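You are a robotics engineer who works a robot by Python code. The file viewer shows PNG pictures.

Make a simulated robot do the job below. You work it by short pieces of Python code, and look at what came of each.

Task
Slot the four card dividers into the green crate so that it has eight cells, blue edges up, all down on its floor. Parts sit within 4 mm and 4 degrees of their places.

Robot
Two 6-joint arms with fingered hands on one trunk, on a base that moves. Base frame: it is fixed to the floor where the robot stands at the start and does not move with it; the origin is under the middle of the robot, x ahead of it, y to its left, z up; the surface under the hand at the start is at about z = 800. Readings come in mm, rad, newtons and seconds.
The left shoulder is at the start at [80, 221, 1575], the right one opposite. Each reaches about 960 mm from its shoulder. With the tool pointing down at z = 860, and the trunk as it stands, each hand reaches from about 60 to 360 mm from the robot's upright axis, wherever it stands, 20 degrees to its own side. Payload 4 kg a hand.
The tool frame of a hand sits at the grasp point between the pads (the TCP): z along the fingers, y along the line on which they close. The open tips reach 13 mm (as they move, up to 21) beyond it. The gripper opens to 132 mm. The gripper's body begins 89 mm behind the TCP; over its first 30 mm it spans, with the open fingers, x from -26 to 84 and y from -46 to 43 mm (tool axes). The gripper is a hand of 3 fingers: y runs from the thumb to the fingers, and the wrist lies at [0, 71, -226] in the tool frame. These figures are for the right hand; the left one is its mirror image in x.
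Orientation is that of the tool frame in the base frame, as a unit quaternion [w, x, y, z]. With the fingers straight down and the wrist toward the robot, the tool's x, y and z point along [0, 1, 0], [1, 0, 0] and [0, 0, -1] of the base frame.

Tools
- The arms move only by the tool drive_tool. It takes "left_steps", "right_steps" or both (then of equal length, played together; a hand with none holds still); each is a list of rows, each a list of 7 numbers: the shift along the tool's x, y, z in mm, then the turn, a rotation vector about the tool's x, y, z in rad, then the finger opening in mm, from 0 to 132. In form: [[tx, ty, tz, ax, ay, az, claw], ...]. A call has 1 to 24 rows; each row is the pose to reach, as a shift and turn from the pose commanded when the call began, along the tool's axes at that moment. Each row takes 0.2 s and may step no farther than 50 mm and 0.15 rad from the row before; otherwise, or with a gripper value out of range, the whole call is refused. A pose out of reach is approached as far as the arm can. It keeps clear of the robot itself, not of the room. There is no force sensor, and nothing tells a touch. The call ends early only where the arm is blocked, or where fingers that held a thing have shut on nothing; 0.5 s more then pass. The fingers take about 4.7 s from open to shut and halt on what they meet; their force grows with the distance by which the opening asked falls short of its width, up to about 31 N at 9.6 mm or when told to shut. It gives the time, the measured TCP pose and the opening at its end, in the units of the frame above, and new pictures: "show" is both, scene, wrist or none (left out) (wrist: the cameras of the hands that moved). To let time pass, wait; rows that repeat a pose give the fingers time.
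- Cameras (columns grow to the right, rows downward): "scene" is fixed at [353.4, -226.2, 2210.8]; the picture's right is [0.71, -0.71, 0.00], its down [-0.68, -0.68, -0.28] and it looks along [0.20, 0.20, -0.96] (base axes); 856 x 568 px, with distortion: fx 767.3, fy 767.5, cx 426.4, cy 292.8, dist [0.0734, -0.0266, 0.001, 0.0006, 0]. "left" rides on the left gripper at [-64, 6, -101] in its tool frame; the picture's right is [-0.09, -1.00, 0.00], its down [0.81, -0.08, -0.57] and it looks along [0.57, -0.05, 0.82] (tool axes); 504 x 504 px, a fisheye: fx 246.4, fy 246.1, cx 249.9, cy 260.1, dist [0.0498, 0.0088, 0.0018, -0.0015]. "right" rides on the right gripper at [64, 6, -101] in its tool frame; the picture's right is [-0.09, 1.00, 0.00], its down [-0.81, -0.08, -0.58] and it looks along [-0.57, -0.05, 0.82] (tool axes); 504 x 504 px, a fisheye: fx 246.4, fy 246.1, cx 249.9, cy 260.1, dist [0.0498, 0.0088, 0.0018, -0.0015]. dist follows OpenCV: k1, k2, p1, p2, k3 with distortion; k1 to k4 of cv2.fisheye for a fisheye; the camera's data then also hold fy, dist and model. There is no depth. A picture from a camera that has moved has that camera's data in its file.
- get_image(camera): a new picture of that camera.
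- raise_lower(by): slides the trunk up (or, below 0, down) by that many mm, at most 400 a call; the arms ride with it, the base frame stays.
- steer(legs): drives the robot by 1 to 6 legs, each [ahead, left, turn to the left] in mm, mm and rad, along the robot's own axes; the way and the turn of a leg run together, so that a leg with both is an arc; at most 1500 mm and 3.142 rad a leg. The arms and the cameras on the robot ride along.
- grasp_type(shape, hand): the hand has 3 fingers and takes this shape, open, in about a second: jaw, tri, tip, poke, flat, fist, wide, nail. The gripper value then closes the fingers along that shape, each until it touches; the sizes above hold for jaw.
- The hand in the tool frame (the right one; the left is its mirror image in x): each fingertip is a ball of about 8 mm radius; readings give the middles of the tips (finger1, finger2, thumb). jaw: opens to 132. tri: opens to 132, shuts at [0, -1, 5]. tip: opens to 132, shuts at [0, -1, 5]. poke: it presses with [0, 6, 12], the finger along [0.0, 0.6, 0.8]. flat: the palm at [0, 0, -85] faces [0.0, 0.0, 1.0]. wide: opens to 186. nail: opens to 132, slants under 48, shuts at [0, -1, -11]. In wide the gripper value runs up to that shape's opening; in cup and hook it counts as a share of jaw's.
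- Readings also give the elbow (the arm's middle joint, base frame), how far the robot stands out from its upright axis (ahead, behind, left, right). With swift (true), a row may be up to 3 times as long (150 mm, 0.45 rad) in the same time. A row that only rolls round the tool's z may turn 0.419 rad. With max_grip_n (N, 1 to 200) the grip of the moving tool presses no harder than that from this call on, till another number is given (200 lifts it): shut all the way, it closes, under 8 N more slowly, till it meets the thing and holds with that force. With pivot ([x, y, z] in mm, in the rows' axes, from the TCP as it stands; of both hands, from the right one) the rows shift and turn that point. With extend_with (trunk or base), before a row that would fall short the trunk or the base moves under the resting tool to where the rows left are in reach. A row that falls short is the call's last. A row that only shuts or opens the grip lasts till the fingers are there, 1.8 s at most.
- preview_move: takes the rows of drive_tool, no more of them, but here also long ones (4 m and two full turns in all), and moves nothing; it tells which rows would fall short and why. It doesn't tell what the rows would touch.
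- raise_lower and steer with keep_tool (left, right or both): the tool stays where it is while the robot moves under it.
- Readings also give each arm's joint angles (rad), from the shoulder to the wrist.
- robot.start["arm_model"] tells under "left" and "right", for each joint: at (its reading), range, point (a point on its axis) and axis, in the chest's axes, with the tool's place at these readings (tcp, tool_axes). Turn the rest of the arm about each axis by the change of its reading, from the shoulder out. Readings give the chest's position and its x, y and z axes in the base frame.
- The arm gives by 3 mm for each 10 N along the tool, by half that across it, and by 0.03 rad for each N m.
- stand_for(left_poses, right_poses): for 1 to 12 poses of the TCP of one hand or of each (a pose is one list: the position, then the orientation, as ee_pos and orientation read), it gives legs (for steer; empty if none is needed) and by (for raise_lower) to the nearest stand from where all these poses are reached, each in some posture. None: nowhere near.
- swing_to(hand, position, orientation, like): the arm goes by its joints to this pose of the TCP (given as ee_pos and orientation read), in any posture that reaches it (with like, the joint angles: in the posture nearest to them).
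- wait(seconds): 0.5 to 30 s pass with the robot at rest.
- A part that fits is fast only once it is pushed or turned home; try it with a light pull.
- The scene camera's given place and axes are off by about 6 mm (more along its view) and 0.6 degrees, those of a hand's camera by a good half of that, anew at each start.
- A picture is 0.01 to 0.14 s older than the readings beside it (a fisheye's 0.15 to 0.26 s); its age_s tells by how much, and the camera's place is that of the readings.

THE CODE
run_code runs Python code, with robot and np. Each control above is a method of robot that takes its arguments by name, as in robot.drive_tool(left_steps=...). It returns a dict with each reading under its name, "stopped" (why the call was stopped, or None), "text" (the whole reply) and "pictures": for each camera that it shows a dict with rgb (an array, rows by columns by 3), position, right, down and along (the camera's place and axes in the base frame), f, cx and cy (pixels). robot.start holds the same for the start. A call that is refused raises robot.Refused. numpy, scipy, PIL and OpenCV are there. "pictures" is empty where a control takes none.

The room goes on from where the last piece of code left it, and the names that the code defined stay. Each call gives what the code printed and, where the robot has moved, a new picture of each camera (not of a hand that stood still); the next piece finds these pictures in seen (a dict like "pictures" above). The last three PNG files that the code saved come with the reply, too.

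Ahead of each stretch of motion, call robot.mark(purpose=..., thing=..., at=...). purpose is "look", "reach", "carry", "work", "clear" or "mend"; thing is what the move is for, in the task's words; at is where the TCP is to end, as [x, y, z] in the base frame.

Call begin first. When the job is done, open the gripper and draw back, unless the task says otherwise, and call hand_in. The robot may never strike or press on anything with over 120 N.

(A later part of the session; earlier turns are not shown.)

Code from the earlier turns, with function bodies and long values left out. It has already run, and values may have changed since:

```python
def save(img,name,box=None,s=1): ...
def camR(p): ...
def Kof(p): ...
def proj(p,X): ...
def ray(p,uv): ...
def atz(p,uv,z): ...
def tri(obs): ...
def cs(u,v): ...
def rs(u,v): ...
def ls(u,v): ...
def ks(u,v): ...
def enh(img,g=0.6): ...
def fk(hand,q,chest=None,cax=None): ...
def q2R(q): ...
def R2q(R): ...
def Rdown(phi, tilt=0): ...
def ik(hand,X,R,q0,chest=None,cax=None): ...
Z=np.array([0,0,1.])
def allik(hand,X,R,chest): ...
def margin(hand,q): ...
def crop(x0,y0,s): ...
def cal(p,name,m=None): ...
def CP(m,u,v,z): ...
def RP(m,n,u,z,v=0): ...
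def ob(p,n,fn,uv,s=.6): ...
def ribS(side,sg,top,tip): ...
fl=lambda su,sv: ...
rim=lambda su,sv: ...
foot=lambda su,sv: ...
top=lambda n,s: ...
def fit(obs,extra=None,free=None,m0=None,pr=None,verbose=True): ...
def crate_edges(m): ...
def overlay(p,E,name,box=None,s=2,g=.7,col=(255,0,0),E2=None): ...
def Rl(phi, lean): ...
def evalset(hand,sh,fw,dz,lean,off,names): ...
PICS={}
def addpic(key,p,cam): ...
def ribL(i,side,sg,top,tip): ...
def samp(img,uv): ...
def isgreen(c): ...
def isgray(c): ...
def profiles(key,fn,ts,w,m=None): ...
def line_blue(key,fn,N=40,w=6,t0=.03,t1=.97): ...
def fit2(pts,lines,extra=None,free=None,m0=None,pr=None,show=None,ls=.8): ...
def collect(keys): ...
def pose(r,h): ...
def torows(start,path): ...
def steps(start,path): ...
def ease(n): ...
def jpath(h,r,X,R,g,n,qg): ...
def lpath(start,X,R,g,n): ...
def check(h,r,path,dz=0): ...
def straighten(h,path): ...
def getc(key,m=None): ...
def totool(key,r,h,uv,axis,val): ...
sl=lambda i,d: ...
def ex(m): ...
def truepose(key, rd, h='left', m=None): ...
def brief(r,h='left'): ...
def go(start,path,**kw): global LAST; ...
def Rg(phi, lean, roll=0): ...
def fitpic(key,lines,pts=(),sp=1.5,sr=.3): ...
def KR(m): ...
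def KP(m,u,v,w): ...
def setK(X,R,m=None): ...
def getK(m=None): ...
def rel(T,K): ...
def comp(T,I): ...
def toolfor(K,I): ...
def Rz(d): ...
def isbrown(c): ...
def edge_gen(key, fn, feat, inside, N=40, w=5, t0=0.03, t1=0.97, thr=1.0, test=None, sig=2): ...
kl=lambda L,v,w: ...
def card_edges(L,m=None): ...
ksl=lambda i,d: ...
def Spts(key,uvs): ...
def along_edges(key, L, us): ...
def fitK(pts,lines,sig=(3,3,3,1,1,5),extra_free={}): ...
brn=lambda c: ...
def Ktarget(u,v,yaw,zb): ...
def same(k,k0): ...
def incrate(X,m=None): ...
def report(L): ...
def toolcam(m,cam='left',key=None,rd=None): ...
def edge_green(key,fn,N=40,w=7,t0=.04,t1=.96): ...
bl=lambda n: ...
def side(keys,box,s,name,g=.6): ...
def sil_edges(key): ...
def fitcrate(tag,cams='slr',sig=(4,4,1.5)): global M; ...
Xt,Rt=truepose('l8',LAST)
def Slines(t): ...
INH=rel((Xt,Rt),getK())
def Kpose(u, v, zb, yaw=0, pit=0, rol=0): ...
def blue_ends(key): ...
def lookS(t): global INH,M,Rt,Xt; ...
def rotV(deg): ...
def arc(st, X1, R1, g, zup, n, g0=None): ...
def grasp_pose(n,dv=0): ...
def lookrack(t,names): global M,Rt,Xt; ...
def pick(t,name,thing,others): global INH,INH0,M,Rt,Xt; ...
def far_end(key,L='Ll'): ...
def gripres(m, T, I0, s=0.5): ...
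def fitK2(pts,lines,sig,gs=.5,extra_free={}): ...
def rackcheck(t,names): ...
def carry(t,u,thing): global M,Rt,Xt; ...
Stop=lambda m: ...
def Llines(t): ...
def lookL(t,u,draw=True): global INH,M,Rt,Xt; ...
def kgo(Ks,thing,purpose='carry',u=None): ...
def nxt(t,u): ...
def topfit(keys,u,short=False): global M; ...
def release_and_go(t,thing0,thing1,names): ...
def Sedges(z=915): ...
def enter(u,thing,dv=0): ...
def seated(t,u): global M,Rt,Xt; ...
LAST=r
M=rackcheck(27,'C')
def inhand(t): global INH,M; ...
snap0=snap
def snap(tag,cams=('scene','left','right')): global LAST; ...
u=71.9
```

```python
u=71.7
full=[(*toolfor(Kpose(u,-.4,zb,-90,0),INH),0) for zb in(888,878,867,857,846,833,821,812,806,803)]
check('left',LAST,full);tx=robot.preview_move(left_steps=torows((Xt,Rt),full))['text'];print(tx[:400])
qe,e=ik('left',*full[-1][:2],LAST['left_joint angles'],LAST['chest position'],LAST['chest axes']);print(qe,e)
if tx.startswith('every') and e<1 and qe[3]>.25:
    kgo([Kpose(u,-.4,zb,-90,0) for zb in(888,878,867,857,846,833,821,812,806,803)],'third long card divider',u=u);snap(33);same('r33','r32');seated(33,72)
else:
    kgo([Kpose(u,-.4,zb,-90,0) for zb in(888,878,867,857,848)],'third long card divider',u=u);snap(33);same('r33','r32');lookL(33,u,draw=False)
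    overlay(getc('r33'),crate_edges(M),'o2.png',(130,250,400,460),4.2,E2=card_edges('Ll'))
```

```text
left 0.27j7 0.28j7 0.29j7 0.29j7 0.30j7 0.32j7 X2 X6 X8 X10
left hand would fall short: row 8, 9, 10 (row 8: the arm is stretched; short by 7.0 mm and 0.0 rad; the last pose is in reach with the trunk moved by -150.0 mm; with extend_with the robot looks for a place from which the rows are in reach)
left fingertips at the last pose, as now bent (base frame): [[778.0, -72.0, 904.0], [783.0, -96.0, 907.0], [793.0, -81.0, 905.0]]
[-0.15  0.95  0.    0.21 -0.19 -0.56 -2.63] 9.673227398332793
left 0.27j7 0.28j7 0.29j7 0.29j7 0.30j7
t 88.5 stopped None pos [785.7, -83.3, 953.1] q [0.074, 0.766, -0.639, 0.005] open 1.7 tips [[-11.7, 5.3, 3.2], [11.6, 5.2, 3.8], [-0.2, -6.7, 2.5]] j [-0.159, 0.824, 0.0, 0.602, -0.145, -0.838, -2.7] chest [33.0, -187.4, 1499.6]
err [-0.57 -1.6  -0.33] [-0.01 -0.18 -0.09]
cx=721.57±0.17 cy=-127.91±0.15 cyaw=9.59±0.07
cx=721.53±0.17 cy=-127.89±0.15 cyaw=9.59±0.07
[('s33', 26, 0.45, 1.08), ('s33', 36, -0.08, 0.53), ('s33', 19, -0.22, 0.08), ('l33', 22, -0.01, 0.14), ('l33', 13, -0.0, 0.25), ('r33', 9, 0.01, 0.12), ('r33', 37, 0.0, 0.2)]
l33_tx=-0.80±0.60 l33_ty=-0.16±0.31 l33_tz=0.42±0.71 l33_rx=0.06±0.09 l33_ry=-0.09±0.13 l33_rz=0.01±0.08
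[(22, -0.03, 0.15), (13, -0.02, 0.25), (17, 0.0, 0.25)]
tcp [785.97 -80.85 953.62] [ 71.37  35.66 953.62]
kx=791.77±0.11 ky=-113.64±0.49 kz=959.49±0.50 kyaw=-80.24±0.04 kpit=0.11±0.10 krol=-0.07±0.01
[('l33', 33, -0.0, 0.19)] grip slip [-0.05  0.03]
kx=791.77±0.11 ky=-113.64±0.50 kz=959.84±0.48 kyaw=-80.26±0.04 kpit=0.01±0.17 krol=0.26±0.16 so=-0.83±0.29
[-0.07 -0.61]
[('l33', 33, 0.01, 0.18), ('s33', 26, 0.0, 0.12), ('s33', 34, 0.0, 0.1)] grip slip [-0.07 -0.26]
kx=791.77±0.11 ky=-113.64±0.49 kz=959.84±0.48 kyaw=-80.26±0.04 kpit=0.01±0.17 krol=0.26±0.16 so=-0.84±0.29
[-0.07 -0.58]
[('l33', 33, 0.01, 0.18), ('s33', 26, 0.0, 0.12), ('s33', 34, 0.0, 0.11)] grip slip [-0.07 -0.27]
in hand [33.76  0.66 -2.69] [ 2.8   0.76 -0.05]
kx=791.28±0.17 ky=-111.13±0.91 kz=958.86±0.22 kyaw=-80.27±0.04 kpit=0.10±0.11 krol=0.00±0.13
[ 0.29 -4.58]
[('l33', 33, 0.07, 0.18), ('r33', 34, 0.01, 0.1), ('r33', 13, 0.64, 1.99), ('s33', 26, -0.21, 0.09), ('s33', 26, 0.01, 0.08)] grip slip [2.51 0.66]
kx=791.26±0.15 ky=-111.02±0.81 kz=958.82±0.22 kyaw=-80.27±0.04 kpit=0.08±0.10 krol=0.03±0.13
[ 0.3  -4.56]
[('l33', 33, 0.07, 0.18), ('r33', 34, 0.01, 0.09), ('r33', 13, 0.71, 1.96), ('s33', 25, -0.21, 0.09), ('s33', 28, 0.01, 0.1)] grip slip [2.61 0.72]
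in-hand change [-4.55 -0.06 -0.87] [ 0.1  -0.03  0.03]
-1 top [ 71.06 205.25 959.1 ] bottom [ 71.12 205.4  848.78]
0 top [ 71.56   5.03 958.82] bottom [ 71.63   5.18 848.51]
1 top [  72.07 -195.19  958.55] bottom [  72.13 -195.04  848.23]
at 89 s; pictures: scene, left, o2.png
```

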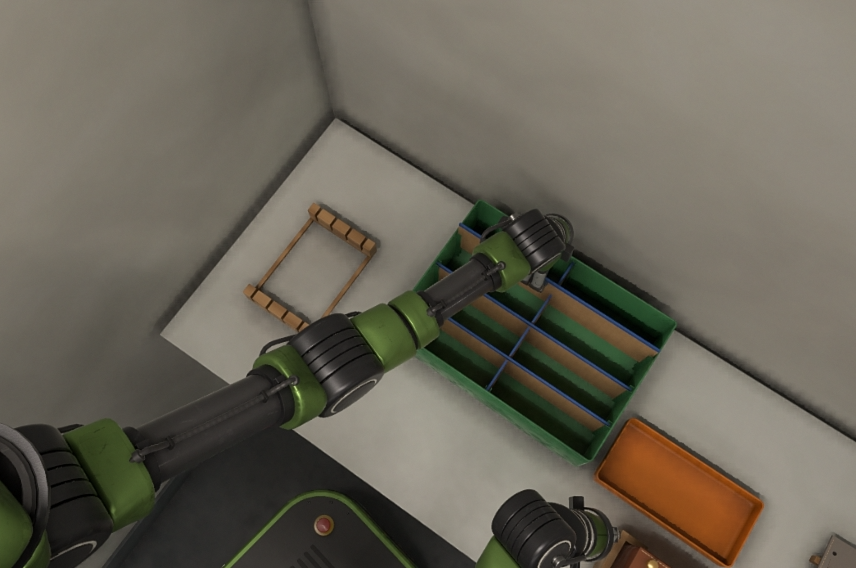

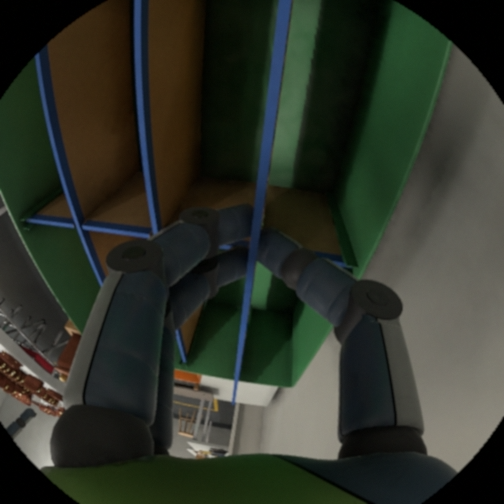

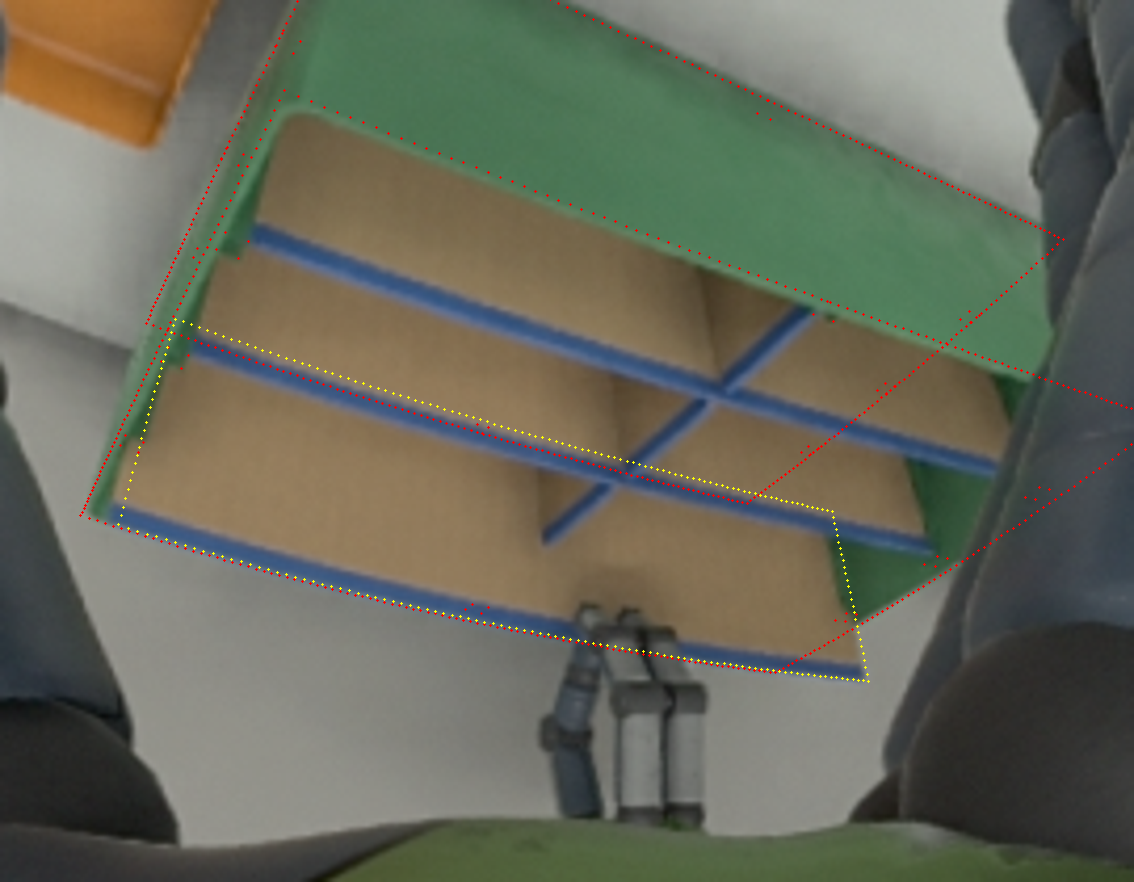

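```python
robot.mark(purpose='carry',thing='third long card divider',at=(Xt-Z*45).tolist())
r=robot.raise_lower(by=-45);LAST=r;brief(r);brief(r,'right')
snap(34);brief(LAST)
M=fitpic('r34',[l for l in collect(['r34'])+[line_blue('r34',lambda m:(CP(m,-72.8,200,912.5),CP(m,-72.8,-200,912.5)),w=7),line_blue('r34',Stop,w=7)] if l],sp=1,sr=.15)
seated(34,72)
side(['l19','l26','l34'],(200,260,300,440),4,'o1.png',.5)
```

```text
t 90.2 stopped None pos [787.4, -82.0, 908.1] q [0.075, 0.766, -0.639, 0.006] open 1.3 tips [[-11.7, 5.3, 3.2], [11.6, 5.2, 3.8], [-0.3, -7.5, 3.3]] j [-0.159, 0.824, 0.0, 0.604, -0.143, -0.84, -2.7] chest [31.1, -187.1, 1453.9]
t 90.2 stopped None pos [485.7, -376.5, 1007.1] q [0.003, -0.366, 0.931, 0.001] open 131.6 tips [[12.0, 74.1, 5.7], [-12.5, 74.2, 5.3], [0.0, -74.7, 3.5]] j [-0.248, -0.023, 0.0, 2.175, -0.606, -1.728, -2.302] chest [31.1, -187.1, 1453.9]
t 90.8 stopped None pos [787.8, -81.9, 908.1] q [0.075, 0.766, -0.639, 0.006] open 1.3 tips [[-11.7, 5.3, 3.2], [11.6, 5.2, 3.8], [-0.3, -7.5, 3.3]] j [-0.159, 0.826, 0.0, 0.602, -0.143, -0.84, -2.7] chest [31.4, -187.1, 1453.9]
r34_tx=0.08±0.75 r34_ty=0.36±0.54 r34_tz=2.43±0.85 r34_rx=-0.04±0.08 r34_ry=0.04±0.09 r34_rz=0.06±0.08
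[(27, -0.05, 0.09), (7, -0.11, 0.08), (35, 0.09, 0.14), (29, 0.08, 0.11), (19, -0.0, 0.71)]
cx=721.43±0.18 cy=-127.92±0.13 cyaw=9.56±0.06
cx=721.45±0.18 cy=-127.92±0.13 cyaw=9.56±0.06
[('s34', 34, 0.29, 0.69), ('s34', 35, -0.03, 0.27), ('s34', 25, -0.18, 0.08), ('l34', 21, 0.02, 0.1), ('l34', 13, -0.04, 0.15), ('r34', 27, -0.04, 0.08), ('r34', 7, -0.08, 0.08), ('r34', 35, 0.02, 0.16)]
tcp [786.62 -80.94 908.84] [ 72.07  35.5  908.84]

q1=71.94±0.64 q2=72.42±0.39 z1=915.59±0.57 z2=915.04±0.42
[('s34', 29, 0.0, 0.06), ('r34', 38, 0.01, 0.2)]
at 91 s; pictures: scene, right, left, o2.png, o1.png
```

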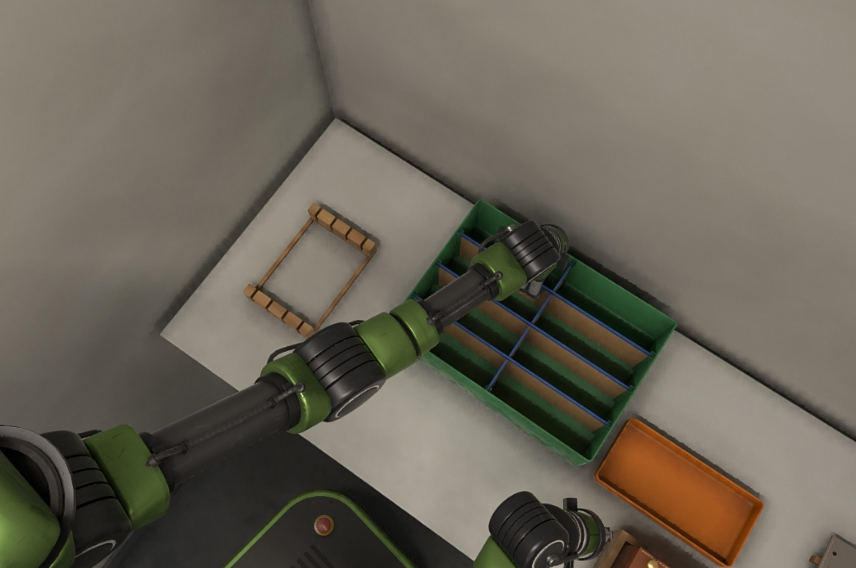

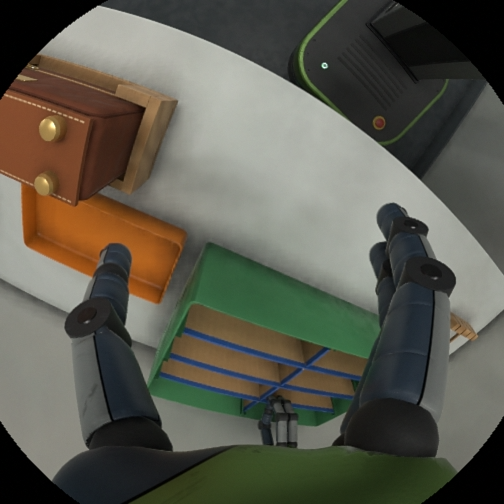

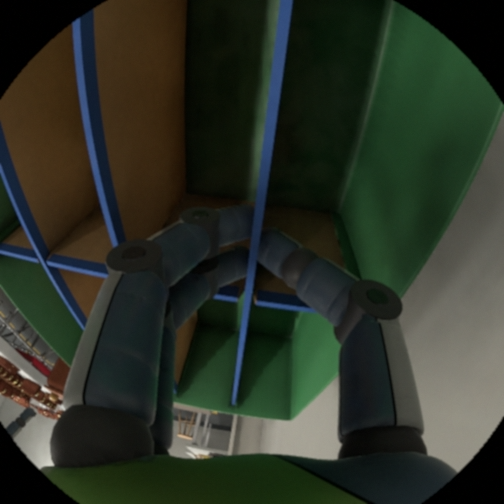

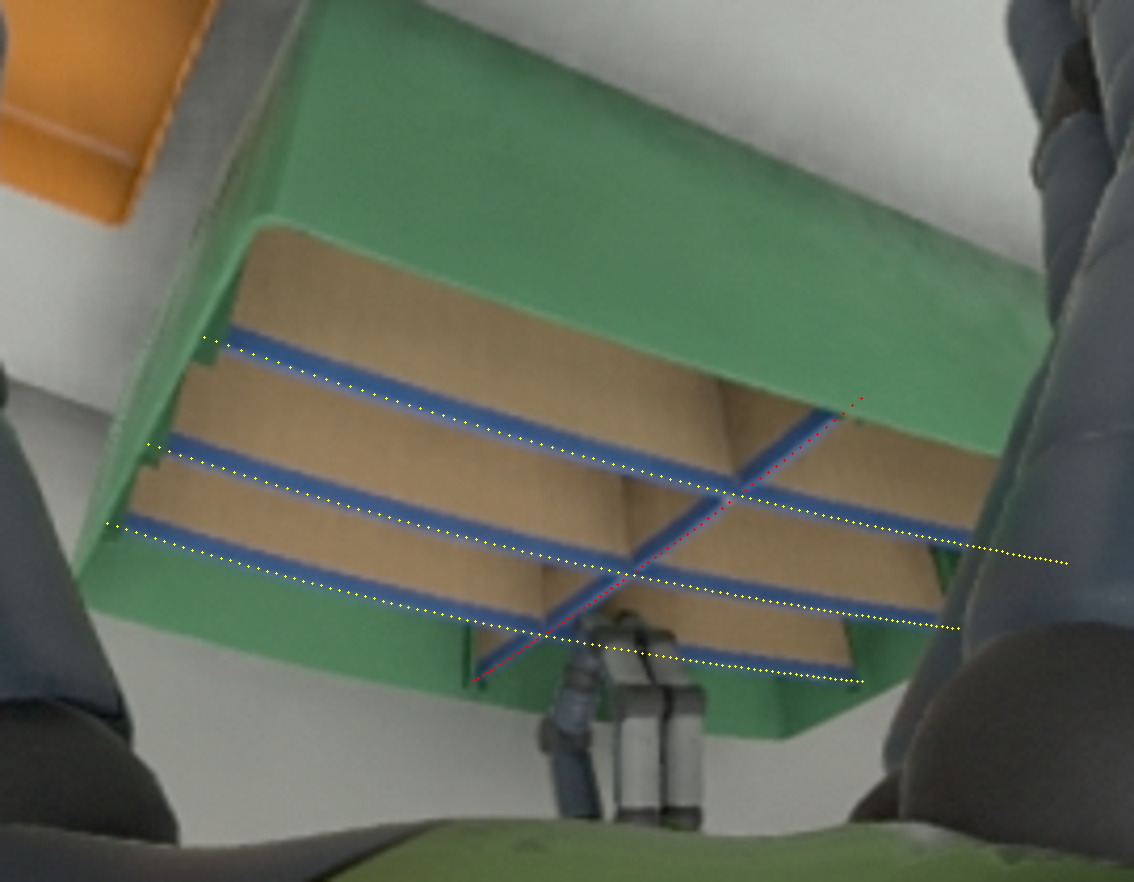

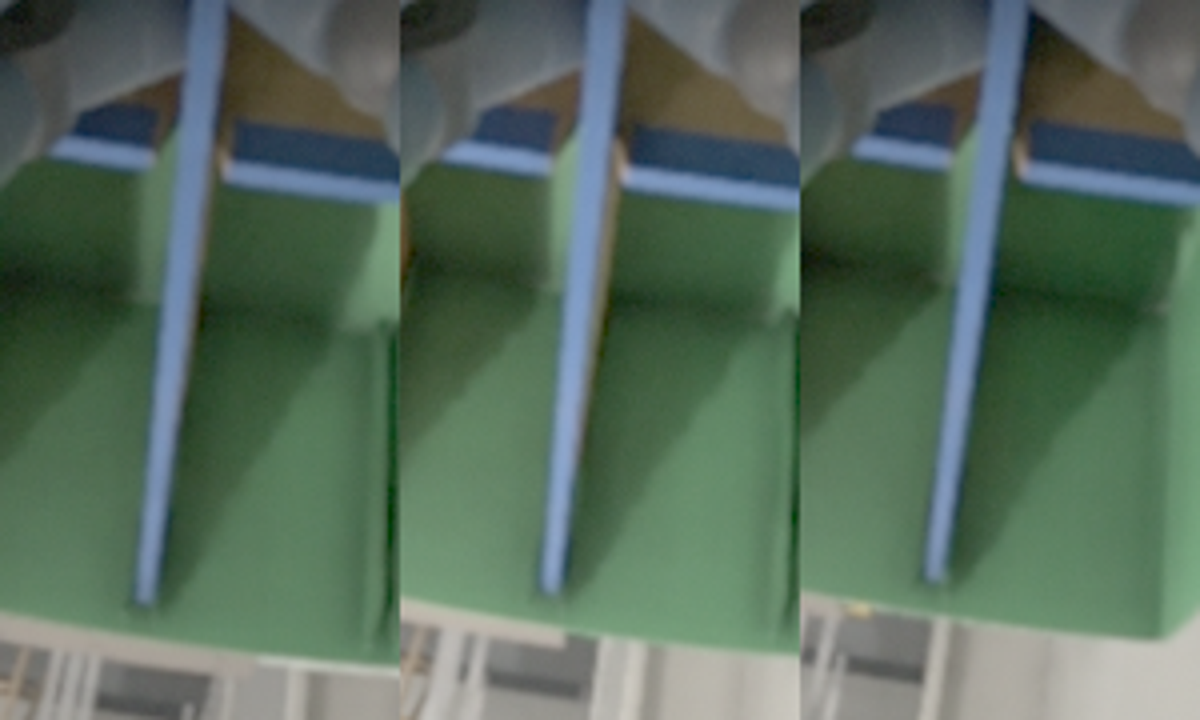

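```python
XE=np.array([560,130,1060.])
st=(Xt,Rt)
path=[(Xt,Rt,13),(Xt+Z*10,Rt,13),(Xt+Z*28,Rt,18)]+arc((Xt+Z*28,Rt),XE,Rt,132,1060,19)
check('left',LAST,path);tx=robot.preview_move(left_steps=torows(st,path))['text'];print(tx[:100]);assert tx.startswith('every')
robot.mark(purpose='clear',thing='third long card divider',at=XE.tolist())
r=go(st,path);snap(35);same('r35','r34');brief(LAST)
fitcrate(35)
for uu in(-72.5,0,72): topfit(['s35','r35'],uu)
topfit(['s35','r35'],0,True)
E2=[(CP(M,uu,200,915),CP(M,uu,-200,915)) for uu in(-72.5,-.3,71.8)]
overlay(getc('l35'),Sedges(),'o1.png',(220,140,504,420),4,E2=E2)
overlay(getc('r35'),Sedges(),'o2.png',(130,270,400,450),4.2,E2=E2)
save(enh(PICS['s35'][0]['rgb'],.7),'o3.png',(370,180,700,480),3.3)
```

```text
left 0.30j7 0.29j7 0.28j7 0.27j7 0.26j7 0.24j7 0.22j7 0.20j7 0.18j7 0.15j7 0.13j7 0.10j7 0.08j7 0.05j7 0.02j7 X2 X9 X16 X23 X30 X35 X40
left hand would fall short: row 17, 18, 19, 20, 21, 22 (row 17: joint 6 at its end (1 is at the shou
Traceback (most recent call last):
  File "code58", line 5, in <module>
    check('left',LAST,path);tx=robot.preview_move(left_steps=torows(st,path))['text'];print(tx[:100]);assert tx.startswith('every')
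                                                                                                             ~~~~~~~~~~~~~^^^^^^^^^
AssertionError
at 91 s; pictures: scene
```

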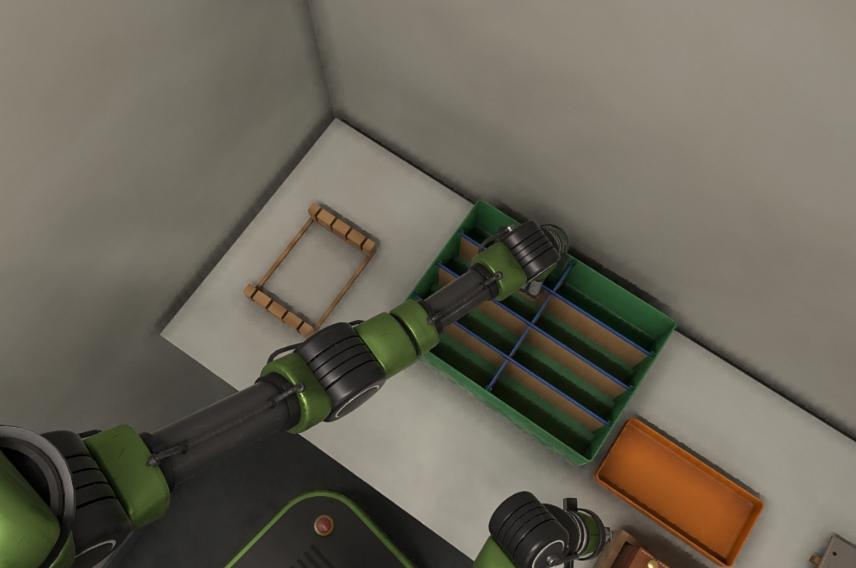

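```python
path=[(Xt,Rt,13),(Xt+Z*10,Rt,13),(Xt+Z*28,Rt,18)]+arc((Xt+Z*28,Rt),XE,Rz(35)@Rt,132,1060,19)
check('left',LAST,path);tx=robot.preview_move(left_steps=torows(st,path))['text'];print(tx[:100]);assert tx.startswith('every')
robot.mark(purpose='clear',thing='third long card divider',at=XE.tolist())
r=go(st,path);snap(35);same('r35','r34');brief(LAST)
fitcrate(35)
for uu in(-72.5,0,72): topfit(['s35','r35'],uu)
topfit(['s35','r35'],0,True)
E2=[(CP(M,uu,200,915),CP(M,uu,-200,915)) for uu in(-72.5,-.3,71.8)]
overlay(getc('l35'),Sedges(),'o1.png',(90,200,390,440),3.8,E2=E2)
overlay(getc('r35'),Sedges(),'o2.png',(130,270,400,450),4.2,E2=E2)
save(enh(PICS['s35'][0]['rgb'],.7),'o3.png',(370,180,700,480),3.3)
```

```text
left 0.30j7 0.29j7 0.28j7 0.27j7 0.27j7 0.27j7 0.28j7 0.29j7 0.30j7 0.31j7 0.32j7 0.33j7 0.35j7 0.35j7 0.36j7 0.37j7 0.36j6 0.34j6 0.32j6 0.31j6 0.30j6 0.29j6
every row is in reach
left fingertips at the last pose, as now bent (base frame): [[548.0, 133.0, 10
t 96.3 stopped None pos [560.8, 130.4, 1059.2] q [0.071, 0.922, -0.38, 0.03] open 131.2 tips [[-11.6, 73.5, 4.9], [12.3, 73.8, 5.5], [-0.6, -75.2, 3.4]] j [0.201, 0.23, 0.0, 2.046, -0.241, -1.716, -2.618] chest [29.6, -186.0, 1453.6]
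err [ 0.8  0.4 -0.8] [-0.13  0.32  0.07]
t 96.8 stopped None pos [560.8, 130.3, 1059.1] q [0.07, 0.922, -0.38, 0.029] open 131.2 tips [[-11.6, 73.5, 4.9], [12.3, 73.8, 5.5], [-0.6, -75.2, 3.4]] j [0.201, 0.23, 0.0, 2.046, -0.243, -1.717, -2.618] chest [29.8, -186.1, 1453.6]
cx=721.50±0.16 cy=-127.98±0.12 cyaw=9.59±0.06
cx=721.50±0.16 cy=-127.98±0.12 cyaw=9.59±0.06
[('s35', 36, 0.11, 0.09), ('s35', 40, 0.03, 0.23), ('s35', 25, -0.16, 0.09), ('l35', 39, -0.01, 0.11), ('l35', 23, 0.0, 0.16), ('r35', 38, 0.05, 0.1), ('r35', 8, 0.09, 0.1), ('r35', 35, -0.04, 0.15)]

q1=-72.95±0.36 q2=-72.42±0.34 z1=916.68±0.59 z2=916.52±0.44
[('s35', 49, -0.0, 0.03), ('r35', 41, 0.01, 0.28)]

q1=0.23±0.36 q2=0.20±0.35 z1=915.61±0.47 z2=915.64±0.41
[('s35', 49, 0.0, 0.05), ('r35', 47, 0.02, 0.25)]

q1=72.26±0.38 q2=72.41±0.37 z1=914.97±0.47 z2=914.96±0.42
[('s35', 49, 0.0, 0.06), ('r35', 46, 0.02, 0.2)]

q1=0.69±0.31 q2=1.08±0.38 z1=917.04±0.51 z2=914.92±0.95
[('s35', 36, 0.0, 0.08), ('r35', 25, -0.0, 1.02)]
at 97 s; pictures: scene, left, o1.png, o2.png, o3.png
```

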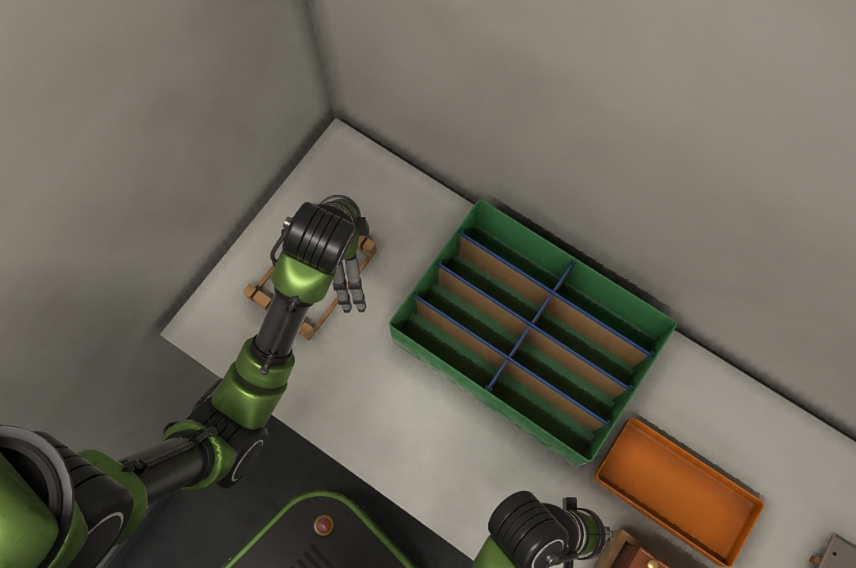

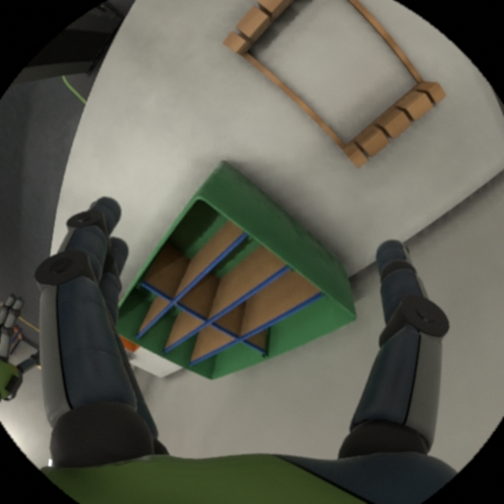

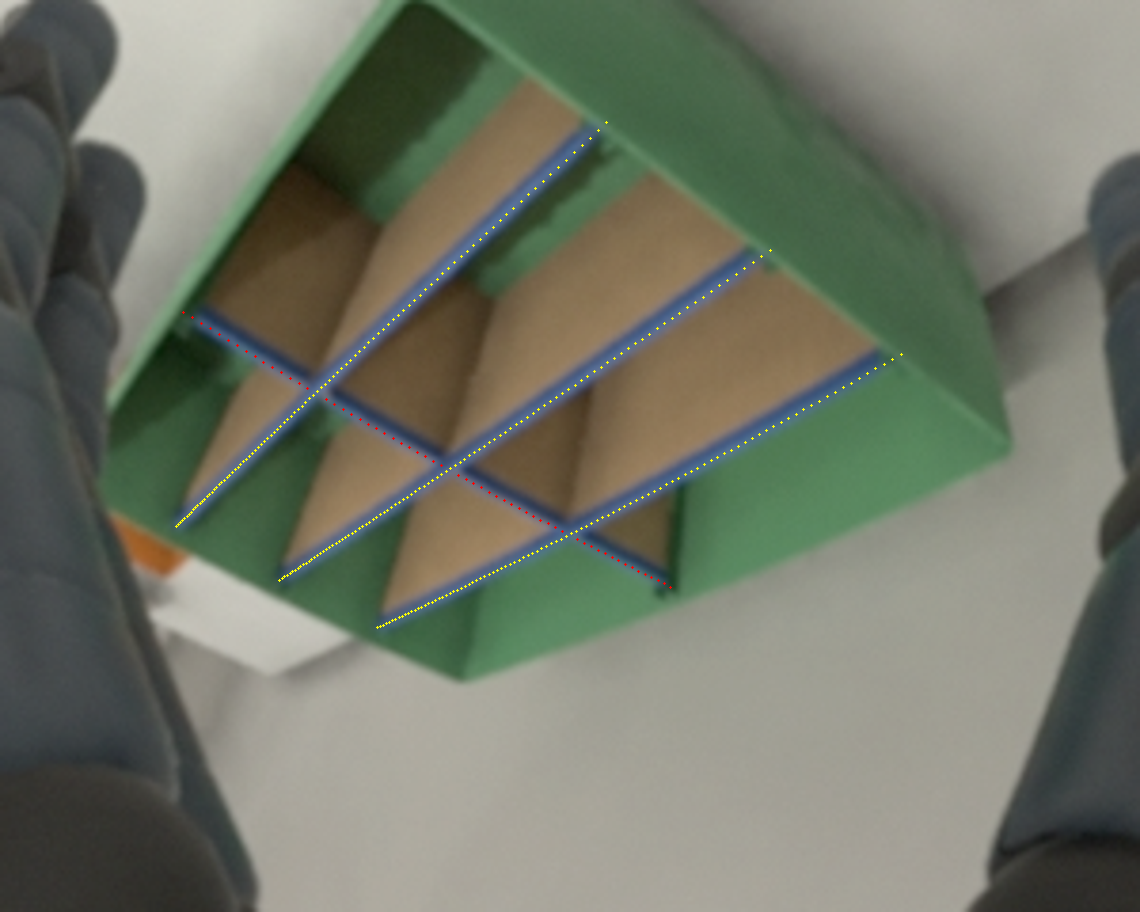

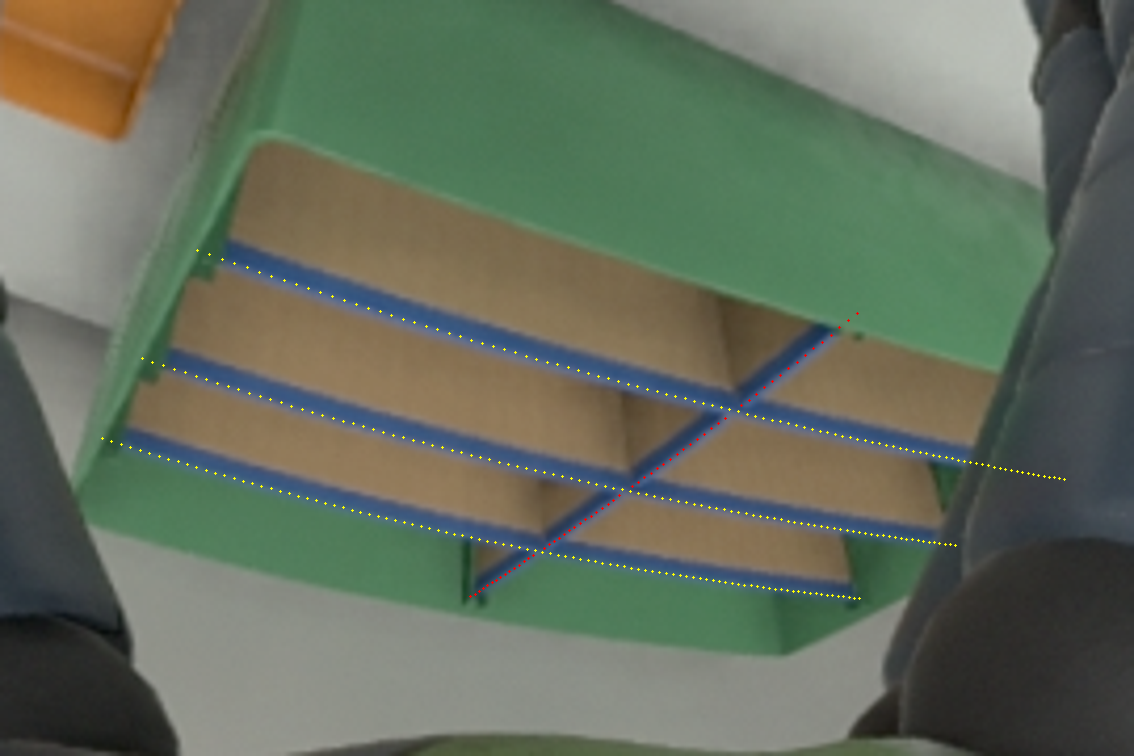

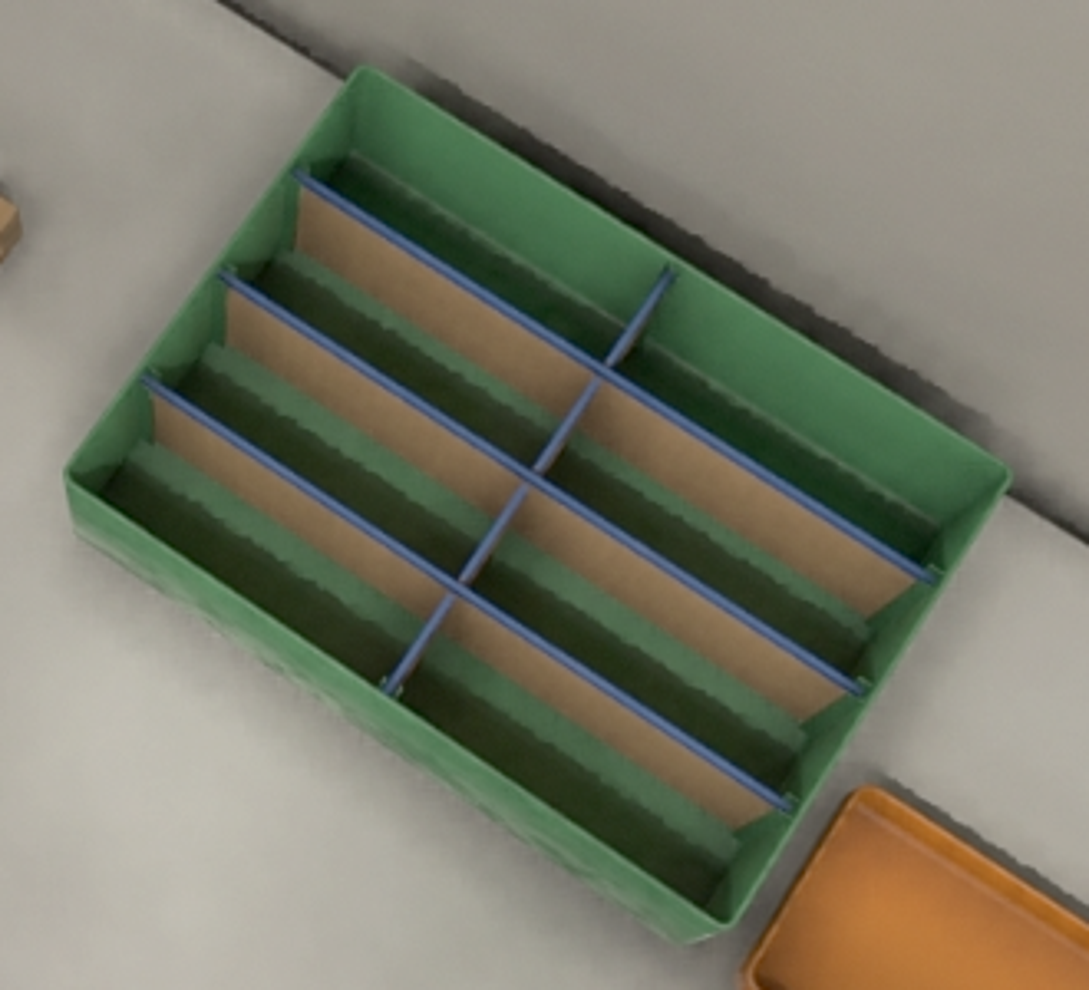

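Request:
hand_in()

```text
Handed in.
```

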